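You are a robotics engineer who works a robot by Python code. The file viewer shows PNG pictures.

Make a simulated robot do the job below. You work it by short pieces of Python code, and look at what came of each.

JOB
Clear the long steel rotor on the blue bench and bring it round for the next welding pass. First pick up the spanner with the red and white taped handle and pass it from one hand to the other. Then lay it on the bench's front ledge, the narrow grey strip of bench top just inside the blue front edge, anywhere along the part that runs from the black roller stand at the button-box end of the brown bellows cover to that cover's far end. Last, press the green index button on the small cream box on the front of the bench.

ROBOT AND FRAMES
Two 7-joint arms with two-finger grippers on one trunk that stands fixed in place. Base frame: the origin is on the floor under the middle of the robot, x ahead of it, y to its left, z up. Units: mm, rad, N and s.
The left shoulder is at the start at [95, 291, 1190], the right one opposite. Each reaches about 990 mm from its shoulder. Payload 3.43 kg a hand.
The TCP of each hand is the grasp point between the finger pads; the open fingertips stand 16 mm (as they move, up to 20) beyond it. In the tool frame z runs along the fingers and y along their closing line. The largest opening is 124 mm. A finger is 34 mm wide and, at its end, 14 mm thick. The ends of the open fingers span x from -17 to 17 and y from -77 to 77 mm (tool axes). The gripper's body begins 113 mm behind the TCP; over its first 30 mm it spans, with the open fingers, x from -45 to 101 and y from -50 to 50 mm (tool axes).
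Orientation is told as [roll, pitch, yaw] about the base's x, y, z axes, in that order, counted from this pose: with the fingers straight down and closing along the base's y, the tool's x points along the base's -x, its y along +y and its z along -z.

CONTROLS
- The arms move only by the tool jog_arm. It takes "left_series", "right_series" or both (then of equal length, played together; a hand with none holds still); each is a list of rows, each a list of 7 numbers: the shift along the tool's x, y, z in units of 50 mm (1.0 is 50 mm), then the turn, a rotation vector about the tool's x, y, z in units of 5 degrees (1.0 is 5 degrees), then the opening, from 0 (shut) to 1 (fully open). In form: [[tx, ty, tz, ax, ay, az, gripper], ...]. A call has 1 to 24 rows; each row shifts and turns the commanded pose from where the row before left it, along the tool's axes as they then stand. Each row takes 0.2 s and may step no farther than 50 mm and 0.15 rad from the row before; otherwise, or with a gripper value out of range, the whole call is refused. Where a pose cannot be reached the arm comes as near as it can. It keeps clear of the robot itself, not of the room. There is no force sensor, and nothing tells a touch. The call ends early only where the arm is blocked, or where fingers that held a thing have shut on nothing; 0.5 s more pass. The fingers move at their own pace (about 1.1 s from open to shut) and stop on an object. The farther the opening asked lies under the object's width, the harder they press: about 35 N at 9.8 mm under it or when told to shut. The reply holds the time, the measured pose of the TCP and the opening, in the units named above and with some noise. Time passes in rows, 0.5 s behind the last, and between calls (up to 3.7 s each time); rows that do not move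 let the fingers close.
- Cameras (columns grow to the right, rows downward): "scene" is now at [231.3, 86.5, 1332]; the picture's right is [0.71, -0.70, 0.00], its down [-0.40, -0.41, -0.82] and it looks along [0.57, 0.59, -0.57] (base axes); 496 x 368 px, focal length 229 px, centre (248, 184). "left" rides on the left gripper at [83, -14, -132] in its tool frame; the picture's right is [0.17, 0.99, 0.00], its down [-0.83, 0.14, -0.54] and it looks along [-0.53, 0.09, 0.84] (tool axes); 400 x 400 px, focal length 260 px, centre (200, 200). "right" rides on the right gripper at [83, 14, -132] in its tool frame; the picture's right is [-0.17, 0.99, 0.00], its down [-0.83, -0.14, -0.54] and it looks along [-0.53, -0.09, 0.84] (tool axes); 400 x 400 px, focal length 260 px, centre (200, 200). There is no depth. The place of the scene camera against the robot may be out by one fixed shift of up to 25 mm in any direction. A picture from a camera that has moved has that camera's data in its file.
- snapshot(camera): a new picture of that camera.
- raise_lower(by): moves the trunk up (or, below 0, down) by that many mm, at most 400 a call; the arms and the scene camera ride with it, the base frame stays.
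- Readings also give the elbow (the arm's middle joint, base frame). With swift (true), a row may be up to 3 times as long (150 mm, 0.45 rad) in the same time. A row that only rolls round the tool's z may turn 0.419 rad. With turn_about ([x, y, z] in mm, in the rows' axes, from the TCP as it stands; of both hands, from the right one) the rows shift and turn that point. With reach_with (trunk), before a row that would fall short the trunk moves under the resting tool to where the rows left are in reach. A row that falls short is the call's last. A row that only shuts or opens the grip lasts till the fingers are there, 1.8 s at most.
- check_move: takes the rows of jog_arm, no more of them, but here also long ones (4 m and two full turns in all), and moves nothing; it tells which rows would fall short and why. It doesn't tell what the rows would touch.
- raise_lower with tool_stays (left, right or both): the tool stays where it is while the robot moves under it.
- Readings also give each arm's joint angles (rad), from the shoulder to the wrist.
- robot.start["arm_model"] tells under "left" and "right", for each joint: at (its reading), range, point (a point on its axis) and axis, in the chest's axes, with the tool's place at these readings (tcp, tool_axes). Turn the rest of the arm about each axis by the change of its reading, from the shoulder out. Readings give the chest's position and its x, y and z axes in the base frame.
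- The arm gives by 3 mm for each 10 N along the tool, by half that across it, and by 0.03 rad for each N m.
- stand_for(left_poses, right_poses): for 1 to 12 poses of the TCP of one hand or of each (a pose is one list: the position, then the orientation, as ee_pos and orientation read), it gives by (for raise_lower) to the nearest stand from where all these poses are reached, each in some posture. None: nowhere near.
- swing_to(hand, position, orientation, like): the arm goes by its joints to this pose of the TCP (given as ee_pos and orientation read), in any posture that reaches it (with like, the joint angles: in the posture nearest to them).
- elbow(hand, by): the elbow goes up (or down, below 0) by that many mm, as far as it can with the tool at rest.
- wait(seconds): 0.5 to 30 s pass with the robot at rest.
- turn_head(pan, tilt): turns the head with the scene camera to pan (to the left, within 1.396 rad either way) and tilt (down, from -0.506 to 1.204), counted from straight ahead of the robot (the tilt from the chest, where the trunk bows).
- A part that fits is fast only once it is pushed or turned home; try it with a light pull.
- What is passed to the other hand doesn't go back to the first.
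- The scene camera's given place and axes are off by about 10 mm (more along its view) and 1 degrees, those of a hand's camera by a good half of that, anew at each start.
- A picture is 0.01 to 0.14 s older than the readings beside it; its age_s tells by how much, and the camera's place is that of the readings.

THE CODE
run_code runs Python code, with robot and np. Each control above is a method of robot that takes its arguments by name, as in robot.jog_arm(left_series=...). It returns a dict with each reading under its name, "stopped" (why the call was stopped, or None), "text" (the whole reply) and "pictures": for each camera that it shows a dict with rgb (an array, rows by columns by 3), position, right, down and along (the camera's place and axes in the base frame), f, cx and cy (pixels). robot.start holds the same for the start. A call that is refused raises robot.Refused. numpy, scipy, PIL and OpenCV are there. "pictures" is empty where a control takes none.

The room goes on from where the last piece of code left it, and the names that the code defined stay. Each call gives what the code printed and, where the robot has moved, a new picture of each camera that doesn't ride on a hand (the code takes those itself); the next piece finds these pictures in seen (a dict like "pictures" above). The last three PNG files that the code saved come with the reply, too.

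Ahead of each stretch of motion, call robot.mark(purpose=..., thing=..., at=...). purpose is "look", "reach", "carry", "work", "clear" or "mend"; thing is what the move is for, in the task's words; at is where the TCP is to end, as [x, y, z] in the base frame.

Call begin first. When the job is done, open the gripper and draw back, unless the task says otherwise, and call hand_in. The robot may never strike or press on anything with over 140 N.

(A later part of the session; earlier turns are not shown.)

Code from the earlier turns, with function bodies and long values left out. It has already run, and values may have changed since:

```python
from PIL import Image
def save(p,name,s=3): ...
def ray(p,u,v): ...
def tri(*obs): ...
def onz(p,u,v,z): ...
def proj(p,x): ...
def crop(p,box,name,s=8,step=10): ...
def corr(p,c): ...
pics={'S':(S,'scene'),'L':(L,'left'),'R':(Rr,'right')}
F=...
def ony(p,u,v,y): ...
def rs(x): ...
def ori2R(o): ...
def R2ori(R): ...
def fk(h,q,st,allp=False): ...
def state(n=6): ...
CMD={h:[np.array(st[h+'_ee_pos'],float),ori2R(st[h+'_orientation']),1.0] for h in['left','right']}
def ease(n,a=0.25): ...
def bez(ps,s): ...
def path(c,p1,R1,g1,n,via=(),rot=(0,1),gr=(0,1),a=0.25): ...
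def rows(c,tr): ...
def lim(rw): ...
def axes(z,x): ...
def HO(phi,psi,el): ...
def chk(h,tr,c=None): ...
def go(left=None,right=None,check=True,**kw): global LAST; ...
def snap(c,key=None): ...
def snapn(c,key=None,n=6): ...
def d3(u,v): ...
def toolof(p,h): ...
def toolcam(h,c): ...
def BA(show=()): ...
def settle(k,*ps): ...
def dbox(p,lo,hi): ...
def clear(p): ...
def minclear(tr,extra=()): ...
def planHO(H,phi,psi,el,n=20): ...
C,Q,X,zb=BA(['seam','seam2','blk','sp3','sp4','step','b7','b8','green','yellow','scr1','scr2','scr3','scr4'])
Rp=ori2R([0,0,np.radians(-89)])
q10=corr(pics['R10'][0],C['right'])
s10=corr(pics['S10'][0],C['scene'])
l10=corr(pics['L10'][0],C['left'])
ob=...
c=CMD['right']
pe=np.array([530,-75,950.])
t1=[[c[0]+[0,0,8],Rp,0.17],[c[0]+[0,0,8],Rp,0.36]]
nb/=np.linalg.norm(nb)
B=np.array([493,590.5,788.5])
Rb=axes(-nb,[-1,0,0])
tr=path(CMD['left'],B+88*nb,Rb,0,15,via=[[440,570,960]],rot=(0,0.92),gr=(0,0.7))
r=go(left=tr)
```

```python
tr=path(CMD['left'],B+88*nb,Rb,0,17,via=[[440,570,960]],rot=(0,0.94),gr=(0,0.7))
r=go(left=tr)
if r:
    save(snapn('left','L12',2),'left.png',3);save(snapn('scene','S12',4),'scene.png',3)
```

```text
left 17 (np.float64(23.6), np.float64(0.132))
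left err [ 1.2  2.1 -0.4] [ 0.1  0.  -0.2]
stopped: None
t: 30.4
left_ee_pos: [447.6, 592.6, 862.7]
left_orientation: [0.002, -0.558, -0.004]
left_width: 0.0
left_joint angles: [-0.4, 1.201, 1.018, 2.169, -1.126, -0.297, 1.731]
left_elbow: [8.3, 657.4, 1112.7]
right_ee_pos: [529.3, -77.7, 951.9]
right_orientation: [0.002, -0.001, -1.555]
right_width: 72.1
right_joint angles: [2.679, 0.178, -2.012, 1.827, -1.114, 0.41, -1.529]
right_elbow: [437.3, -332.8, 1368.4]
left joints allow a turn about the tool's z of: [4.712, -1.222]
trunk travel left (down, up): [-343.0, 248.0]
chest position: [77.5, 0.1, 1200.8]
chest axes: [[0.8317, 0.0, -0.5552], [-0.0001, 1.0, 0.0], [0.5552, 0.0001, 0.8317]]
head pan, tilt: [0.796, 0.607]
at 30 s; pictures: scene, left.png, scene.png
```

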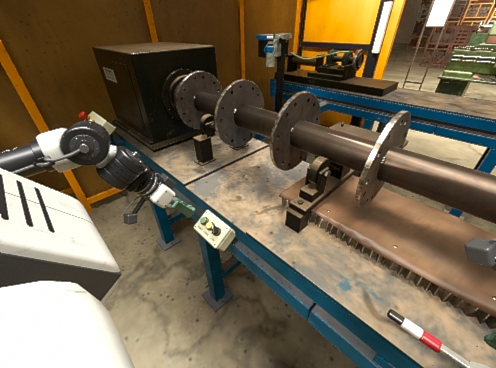

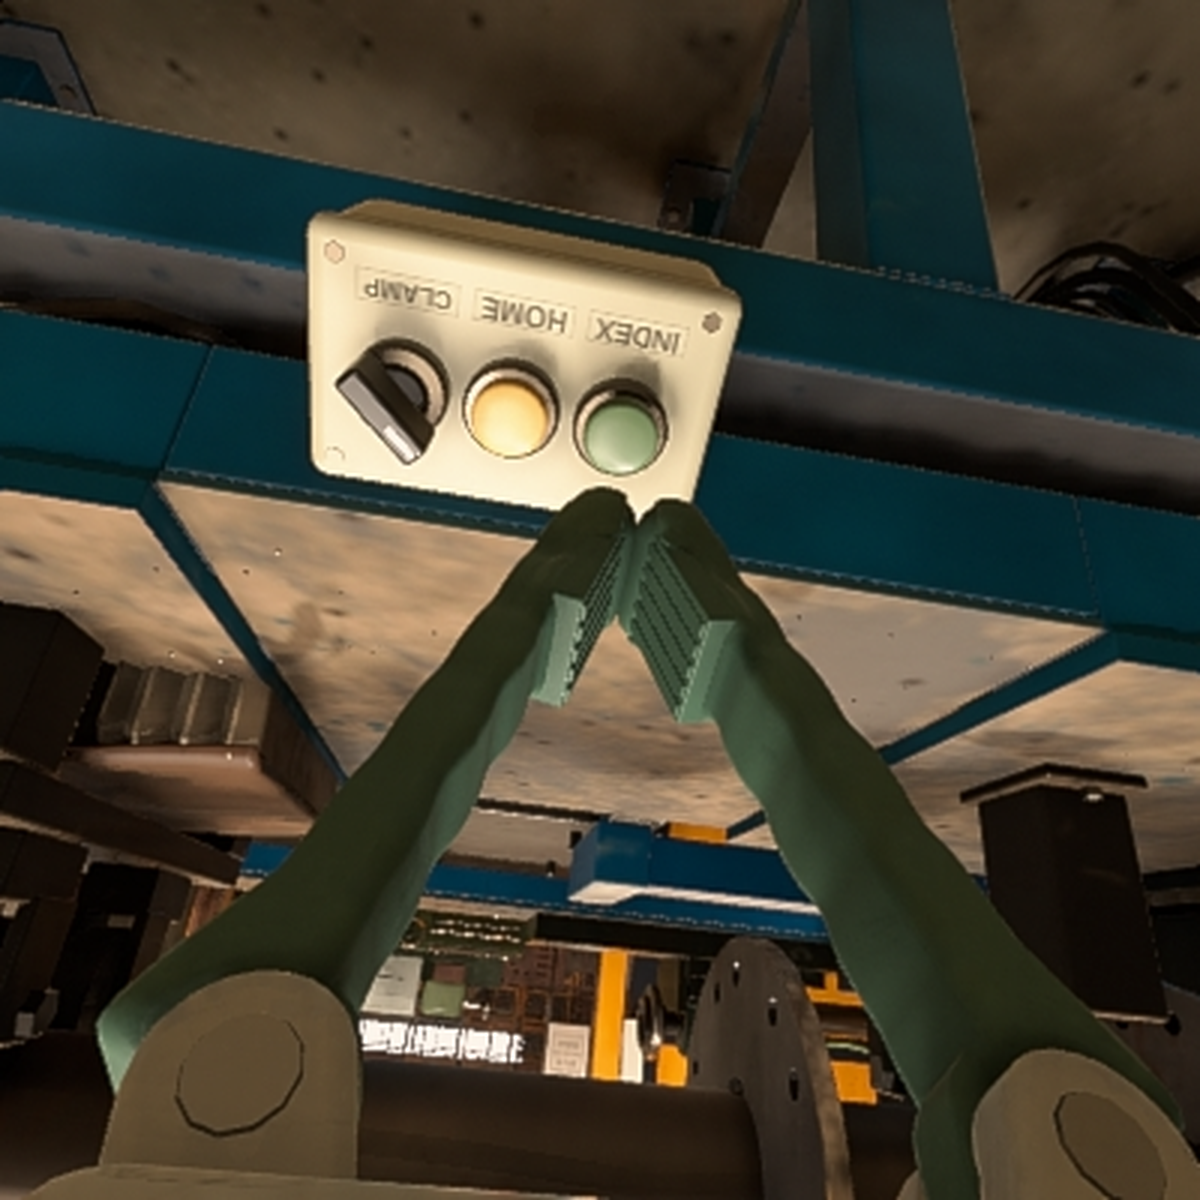

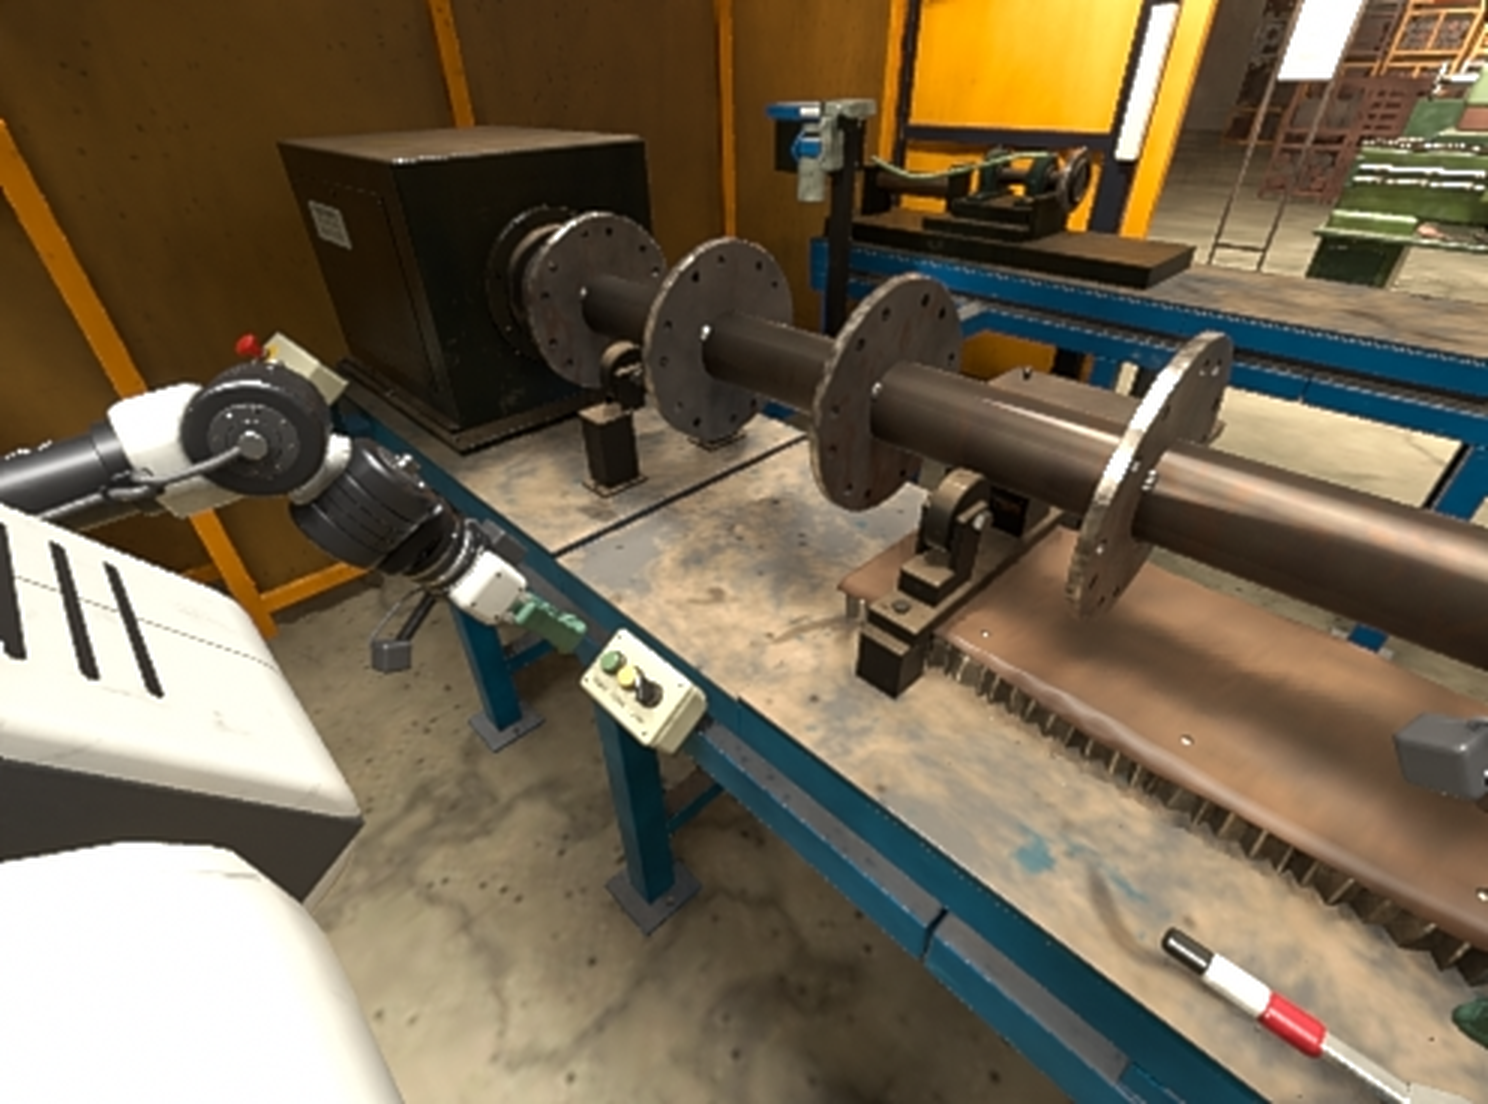

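```python
F['green']['L12']=d3(620,439);F['yellow']['L12']=d3(509,420);F['scr2']['L12']=d3(711.5,322);F['scr3']['L12']=d3(334.5,251);F['scr4']['L12']=d3(335,456)
C,Q,X,zb=BA(['green','yellow','scr1','scr2','scr3','scr4'])
tp,tR=toolof(pics['L12'][0],'left');print(tp,CMD['left'][0])
for n in['green','yellow','scr1','scr2','scr3','scr4']:print(n,(tR.T@(X[n]-tp)).round(1))
tcl=toolcam('left',C['left']);print(proj(tcl,[0,0,88])*3,proj(tcl,[14,0,17])*3,proj(tcl,[-14,0,17])*3)
```

```text
scene [ -0.5   7.2 -14.2] [-0.51 -0.9   0.81]
left [-8.   0.6 -6.5] [-0.14  0.71 -0.6 ]
right [-3.5  5.   1.2] [ 0.14  0.29 -0.2 ]
bench z 796.9 0.8 pads [[12.4, 55.7, -22.0], [-12.5, 55.8, -22.1], [12.3, 29.4, -20.5], [-12.5, 29.4, -20.6], [12.3, 55.6, -21.9], [-12.3, 55.6, -21.9], [13.2, 38.7, -105.6], [13.5, 38.5, -105.2]] cost 64.41619464964131
scr1 [523.3 612.8 792. ] [0.6 0.8 1.2] {'S': [0.1, 0.2], 'L': [-0.2, -0.2], 'L1': [-0.0, -0.3], 'L4': [0.1, 1.2]}
scr2 [470.6 613.2 760.3] [0.6 0.8 0.9] {'S': [-0.4, 0.1], 'L': [-0.1, 0.0], 'L4': [0.3, 1.6], 'L12': [-0.8, -0.3]}
scr3 [471.8 504.3 759.1] [1.4 0.7 1.6] {'S': [-0.1, -0.2], 'L': [0.5, 0.7], 'L12': [-0.3, -0.2]}
scr4 [523.5 504.4 792.5] [1.  0.7 0.8] {'S': [-0.4, -0.1], 'L': [0.8, 0.3], 'R5': [0.5, -0.0], 'L12': [-0.4, -0.5]}
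green [493.4 591.2 790.5] [0.6 0.8 0.8] {'S': [-0.3, -0.5], 'L': [-0.0, -0.5], 'L4': [0.1, 0.7], 'L12': [-2.0, -0.2]}
yellow [494.3 559.2 789.6] [1.2 0.6 1.2] {'S': [0.3, -0.6], 'L': [0.7, -0.0], 'L12': [-0.2, -0.1]}
[449.06997741 592.88347321 863.10341044] [446.36009328 590.5        863.12385075]
green [ 0.7 -1.5 85. ]
yellow [  0.3 -33.5  86.3]
scr1 [-25.5  20.1  99.5]
scr2 [36.1 20.4 98.6]
scr3 [ 35.5 -88.5 100.5]
scr4 [-26.1 -88.3  99.4]
[618.24620022 437.79483234] [638.52412891 496.86133345] [614.23070994 602.71346672]
at 30 s; pictures: none, as the robot has not moved
```

```python
c=CMD['left'];pe=c[0]-77*nb
robot.mark(purpose='work',thing='green index button',at=pe.round(1).tolist())
r=go(left=[[c[0]-s*nb,Rb,0] for s in(14,36,55,65,70,74,77)])
if r:
    print(Rb.T@(np.array(r['left_ee_pos'])-c[0]))
    save(snap('left','L13'),'left.png',3);save(snap('scene','S13'),'scene.png',3)
```

```text
left 7 (np.float64(22.0), np.float64(0.0))
left err [-0.5  0.5  2.9] [ 0.1 -0.1 -0.2]
stopped: None
t: 32.0
left_ee_pos: [486.7, 591.0, 800.7]
left_orientation: [0.002, -0.56, -0.004]
left_width: 0.0
left_joint angles: [-0.375, 1.346, 0.702, 2.026, -0.806, -0.339, 1.667]
left_elbow: [55.2, 672.2, 1131.0]
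right_ee_pos: [528.4, -77.1, 951.4]
right_orientation: [0.004, -0.001, -1.555]
right_width: 72.1
right_joint angles: [2.679, 0.178, -2.012, 1.827, -1.114, 0.41, -1.529]
right_elbow: [437.3, -332.8, 1368.4]
left joints allow a turn about the tool's z of: [4.712, -1.396]
trunk travel left (down, up): [-343.0, 248.0]
chest position: [77.2, -0.3, 1200.1]
chest axes: [[0.8322, 0.0003, -0.5545], [0.0, 1.0, 0.0005], [0.5545, -0.0004, 0.8322]]
head pan, tilt: [0.796, 0.607]
[-1.12359775  0.5        74.31542737]
at 33 s; pictures: scene, left.png, scene.png
```

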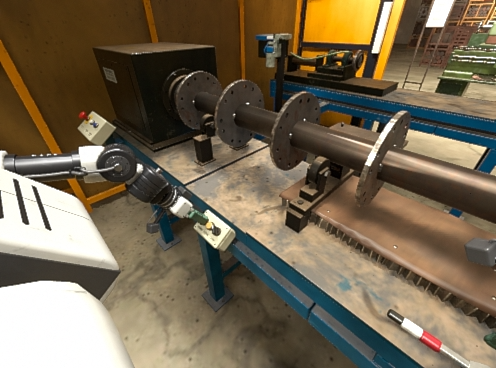

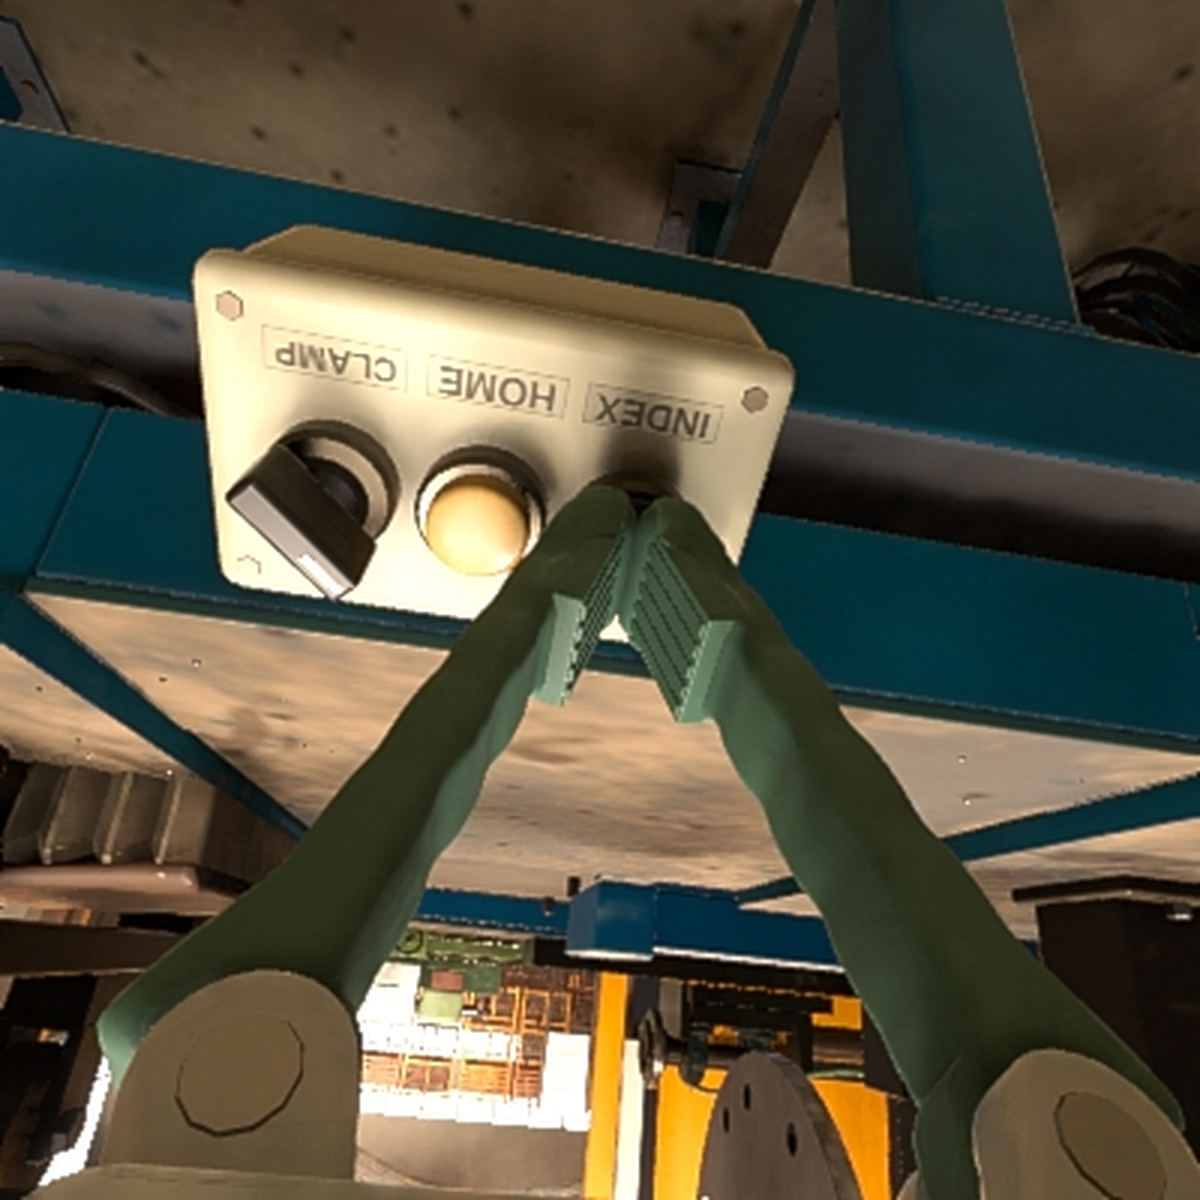

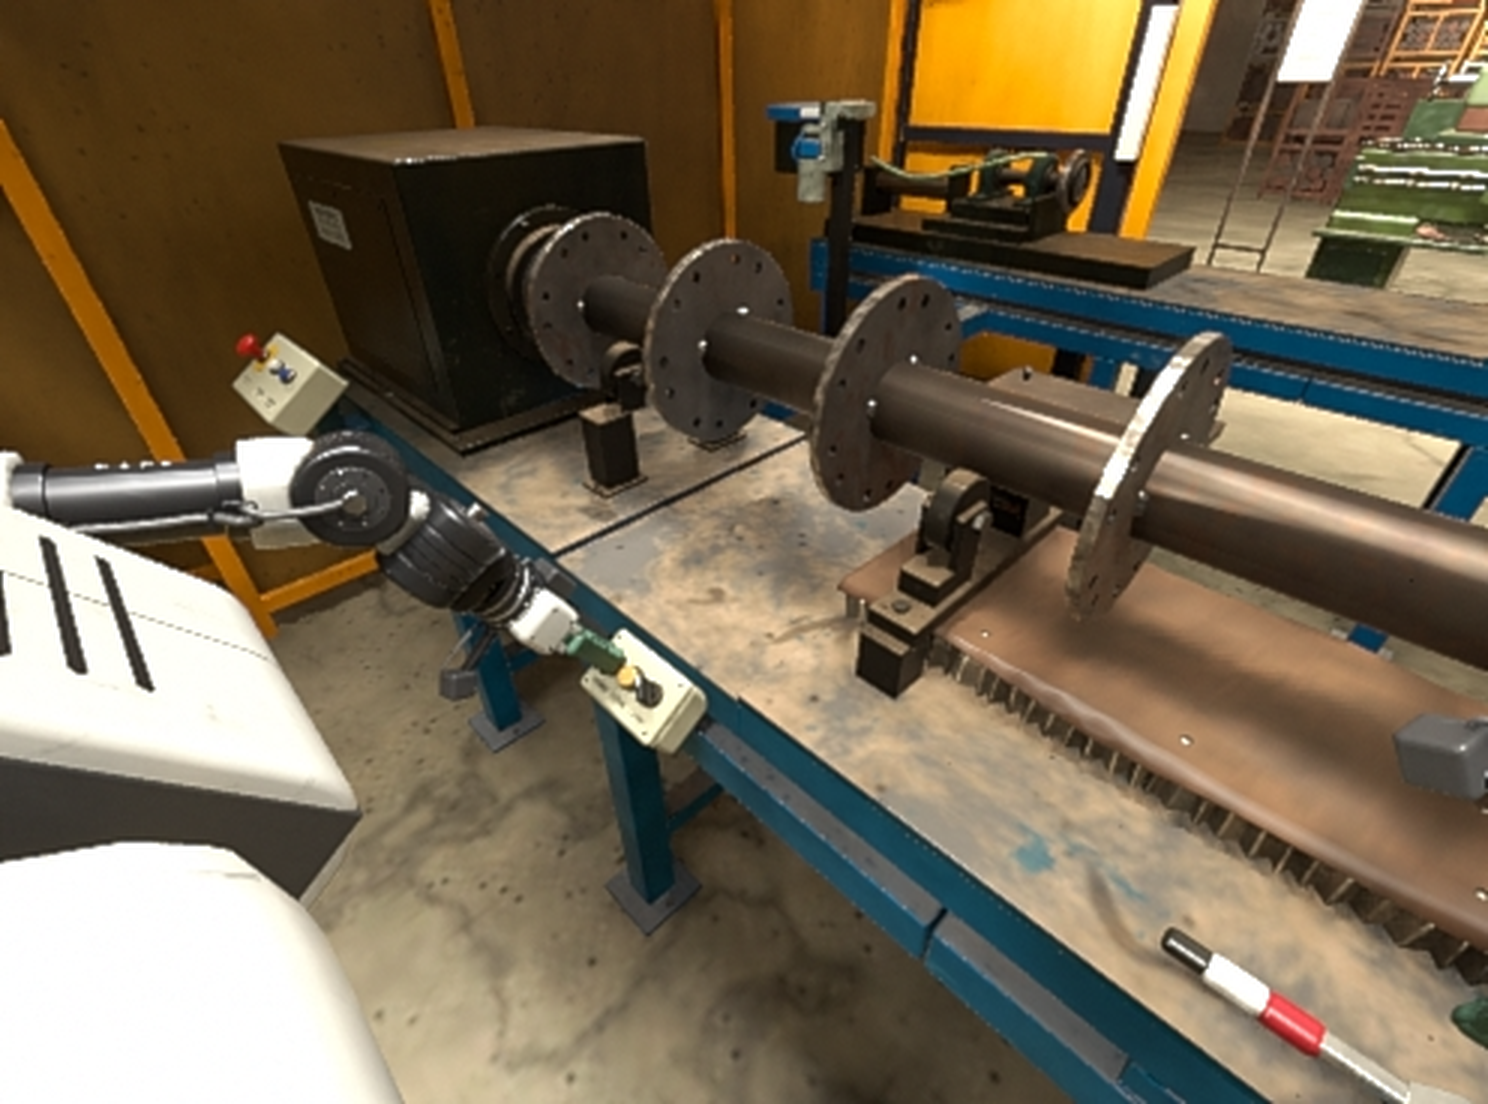

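```python
c=CMD['left'];pe=c[0]+90*nb+[0,0,50]
robot.mark(purpose='clear',thing='green index button',at=pe.round(1).tolist())
r=go(left=path(c,pe,Rb,1.0,8,via=[c[0]+70*nb],gr=(0.3,1)))
if r:
    save(snap('left','L14'),'left.png',2);save(snap('scene','S14'),'scene.png',3)
```

```text
left 8 (np.float64(22.7), np.float64(0.0))
left err [ 2.3 -0.2  2.4] [ 0.3 -0.4 -0.1]
stopped: None
t: 34.4
left_ee_pos: [441.8, 590.3, 926.5]
left_orientation: [0.007, -0.565, -0.005]
left_width: 124.0
left_joint angles: [-0.476, 1.227, 1.283, 2.232, -1.286, -0.195, 1.855]
left_elbow: [10.6, 668.0, 1135.1]
right_ee_pos: [529.7, -78.0, 951.4]
right_orientation: [0.002, -0.001, -1.555]
right_width: 72.1
right_joint angles: [2.677, 0.178, -2.012, 1.827, -1.112, 0.408, -1.529]
right_elbow: [434.5, -329.6, 1370.0]
left joints allow a turn about the tool's z of: [4.887, -1.047]
trunk travel left (down, up): [-343.0, 248.0]
chest position: [78.5, 0.5, 1201.5]
chest axes: [[0.8323, 0.0001, -0.5543], [0.0, 1.0, 0.0001], [0.5543, 0.0, 0.8323]]
head pan, tilt: [0.796, 0.607]
at 34 s; pictures: scene, left.png, scene.png
```

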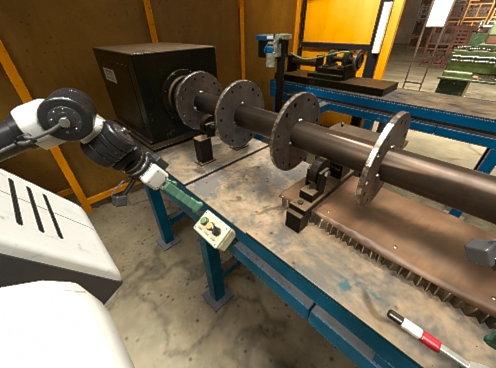

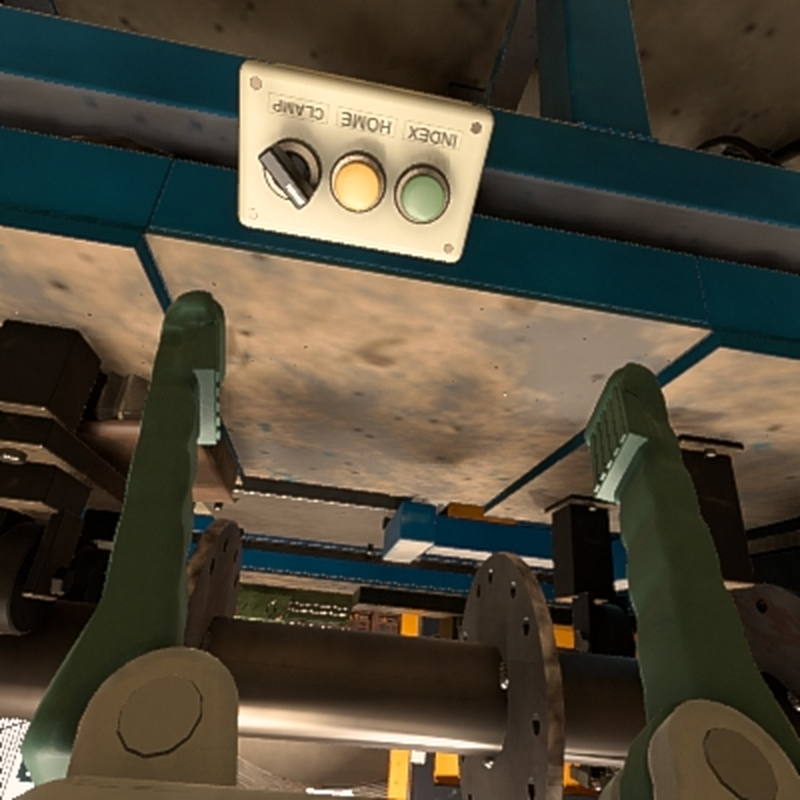

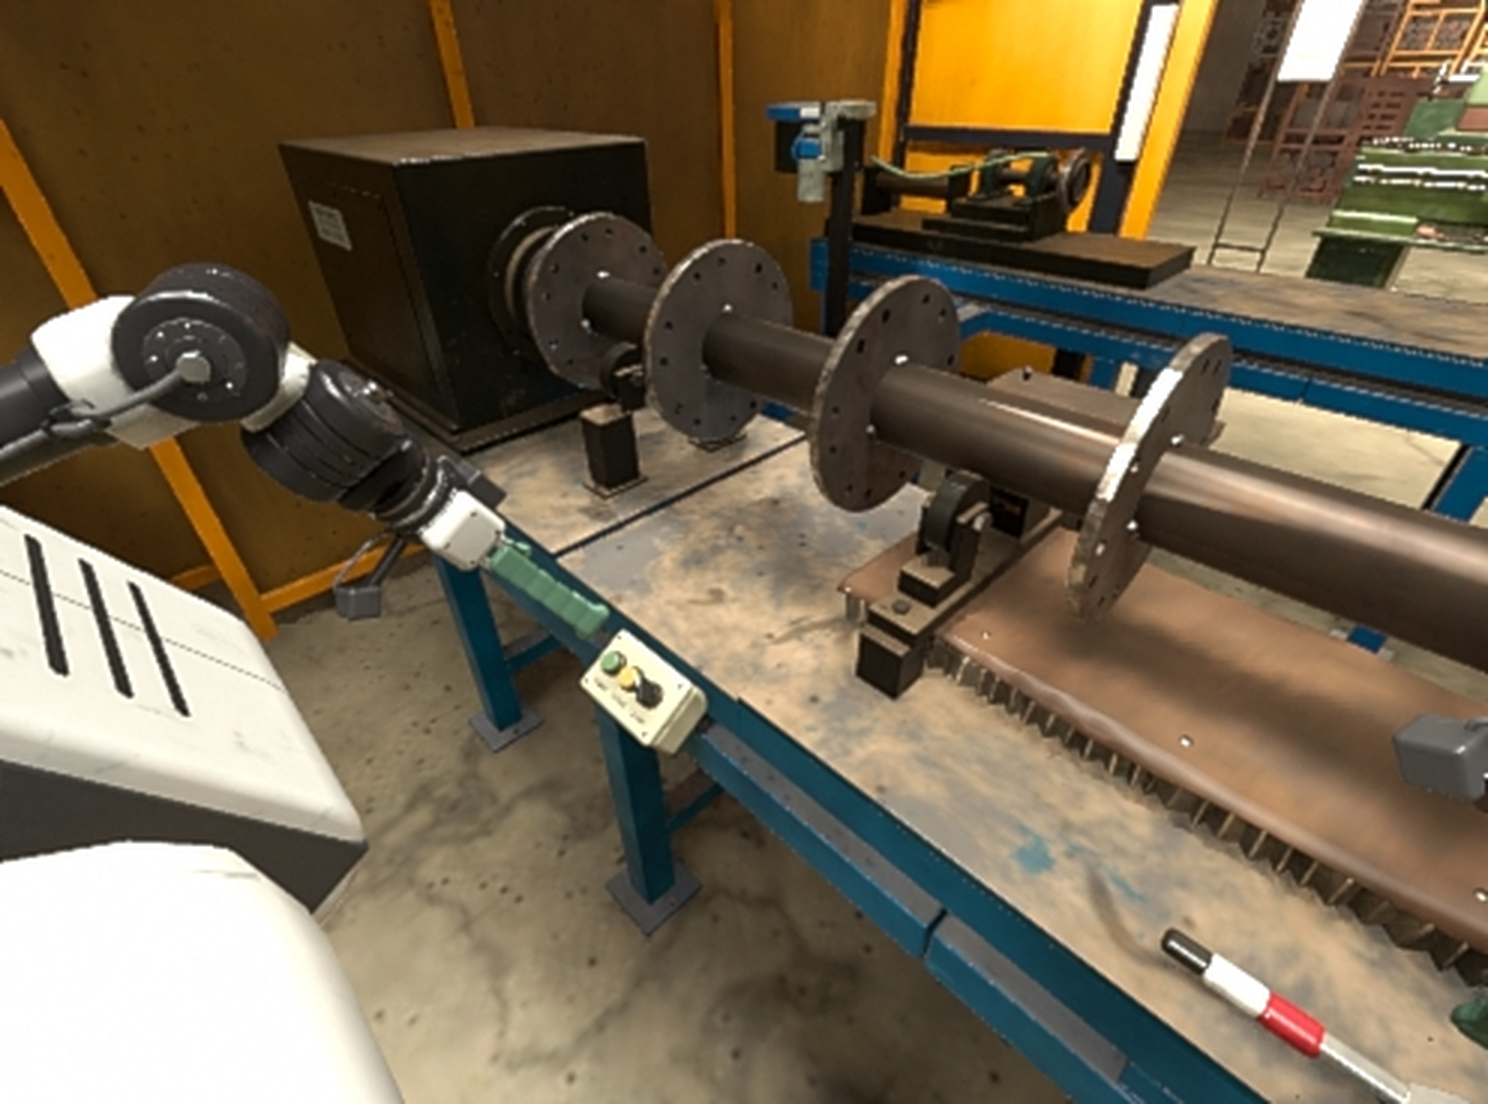

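```python
p=snap('scene','S15')
ims=[Image.fromarray(pics[k][0]['rgb']).crop((160,60,420,210)).resize((780,450),Image.LANCZOS) for k in('S12','S14','S15')]
o=Image.new('RGB',(780,1350));[o.paste(im,(0,450*i)) for i,im in enumerate(ims)];o.save('a.png')
save(snap('right'),'right.png',2)
```

```text
at 34 s; pictures: a.png, right.png
```

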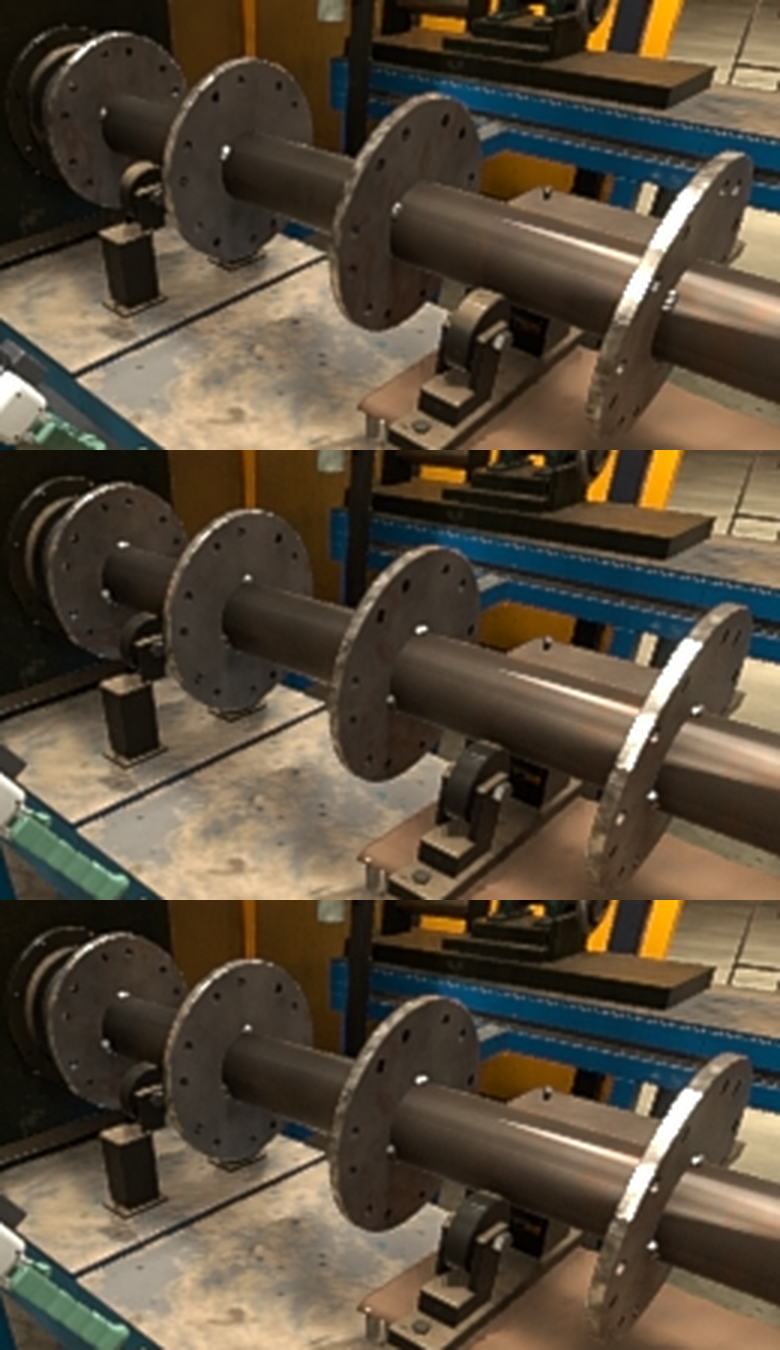

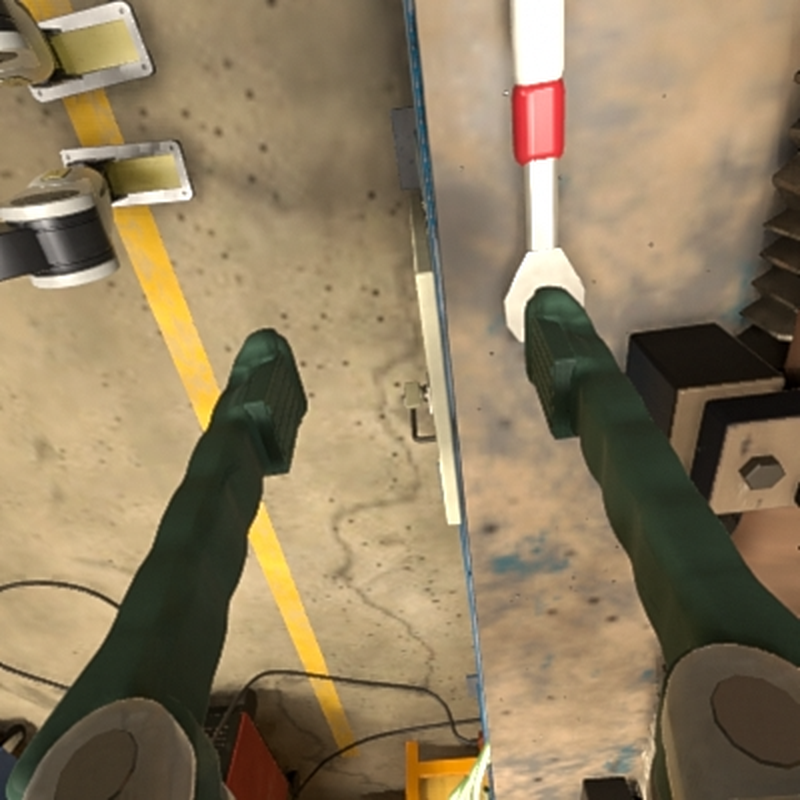

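Request:
hand_in()

```text
Handed in.
```

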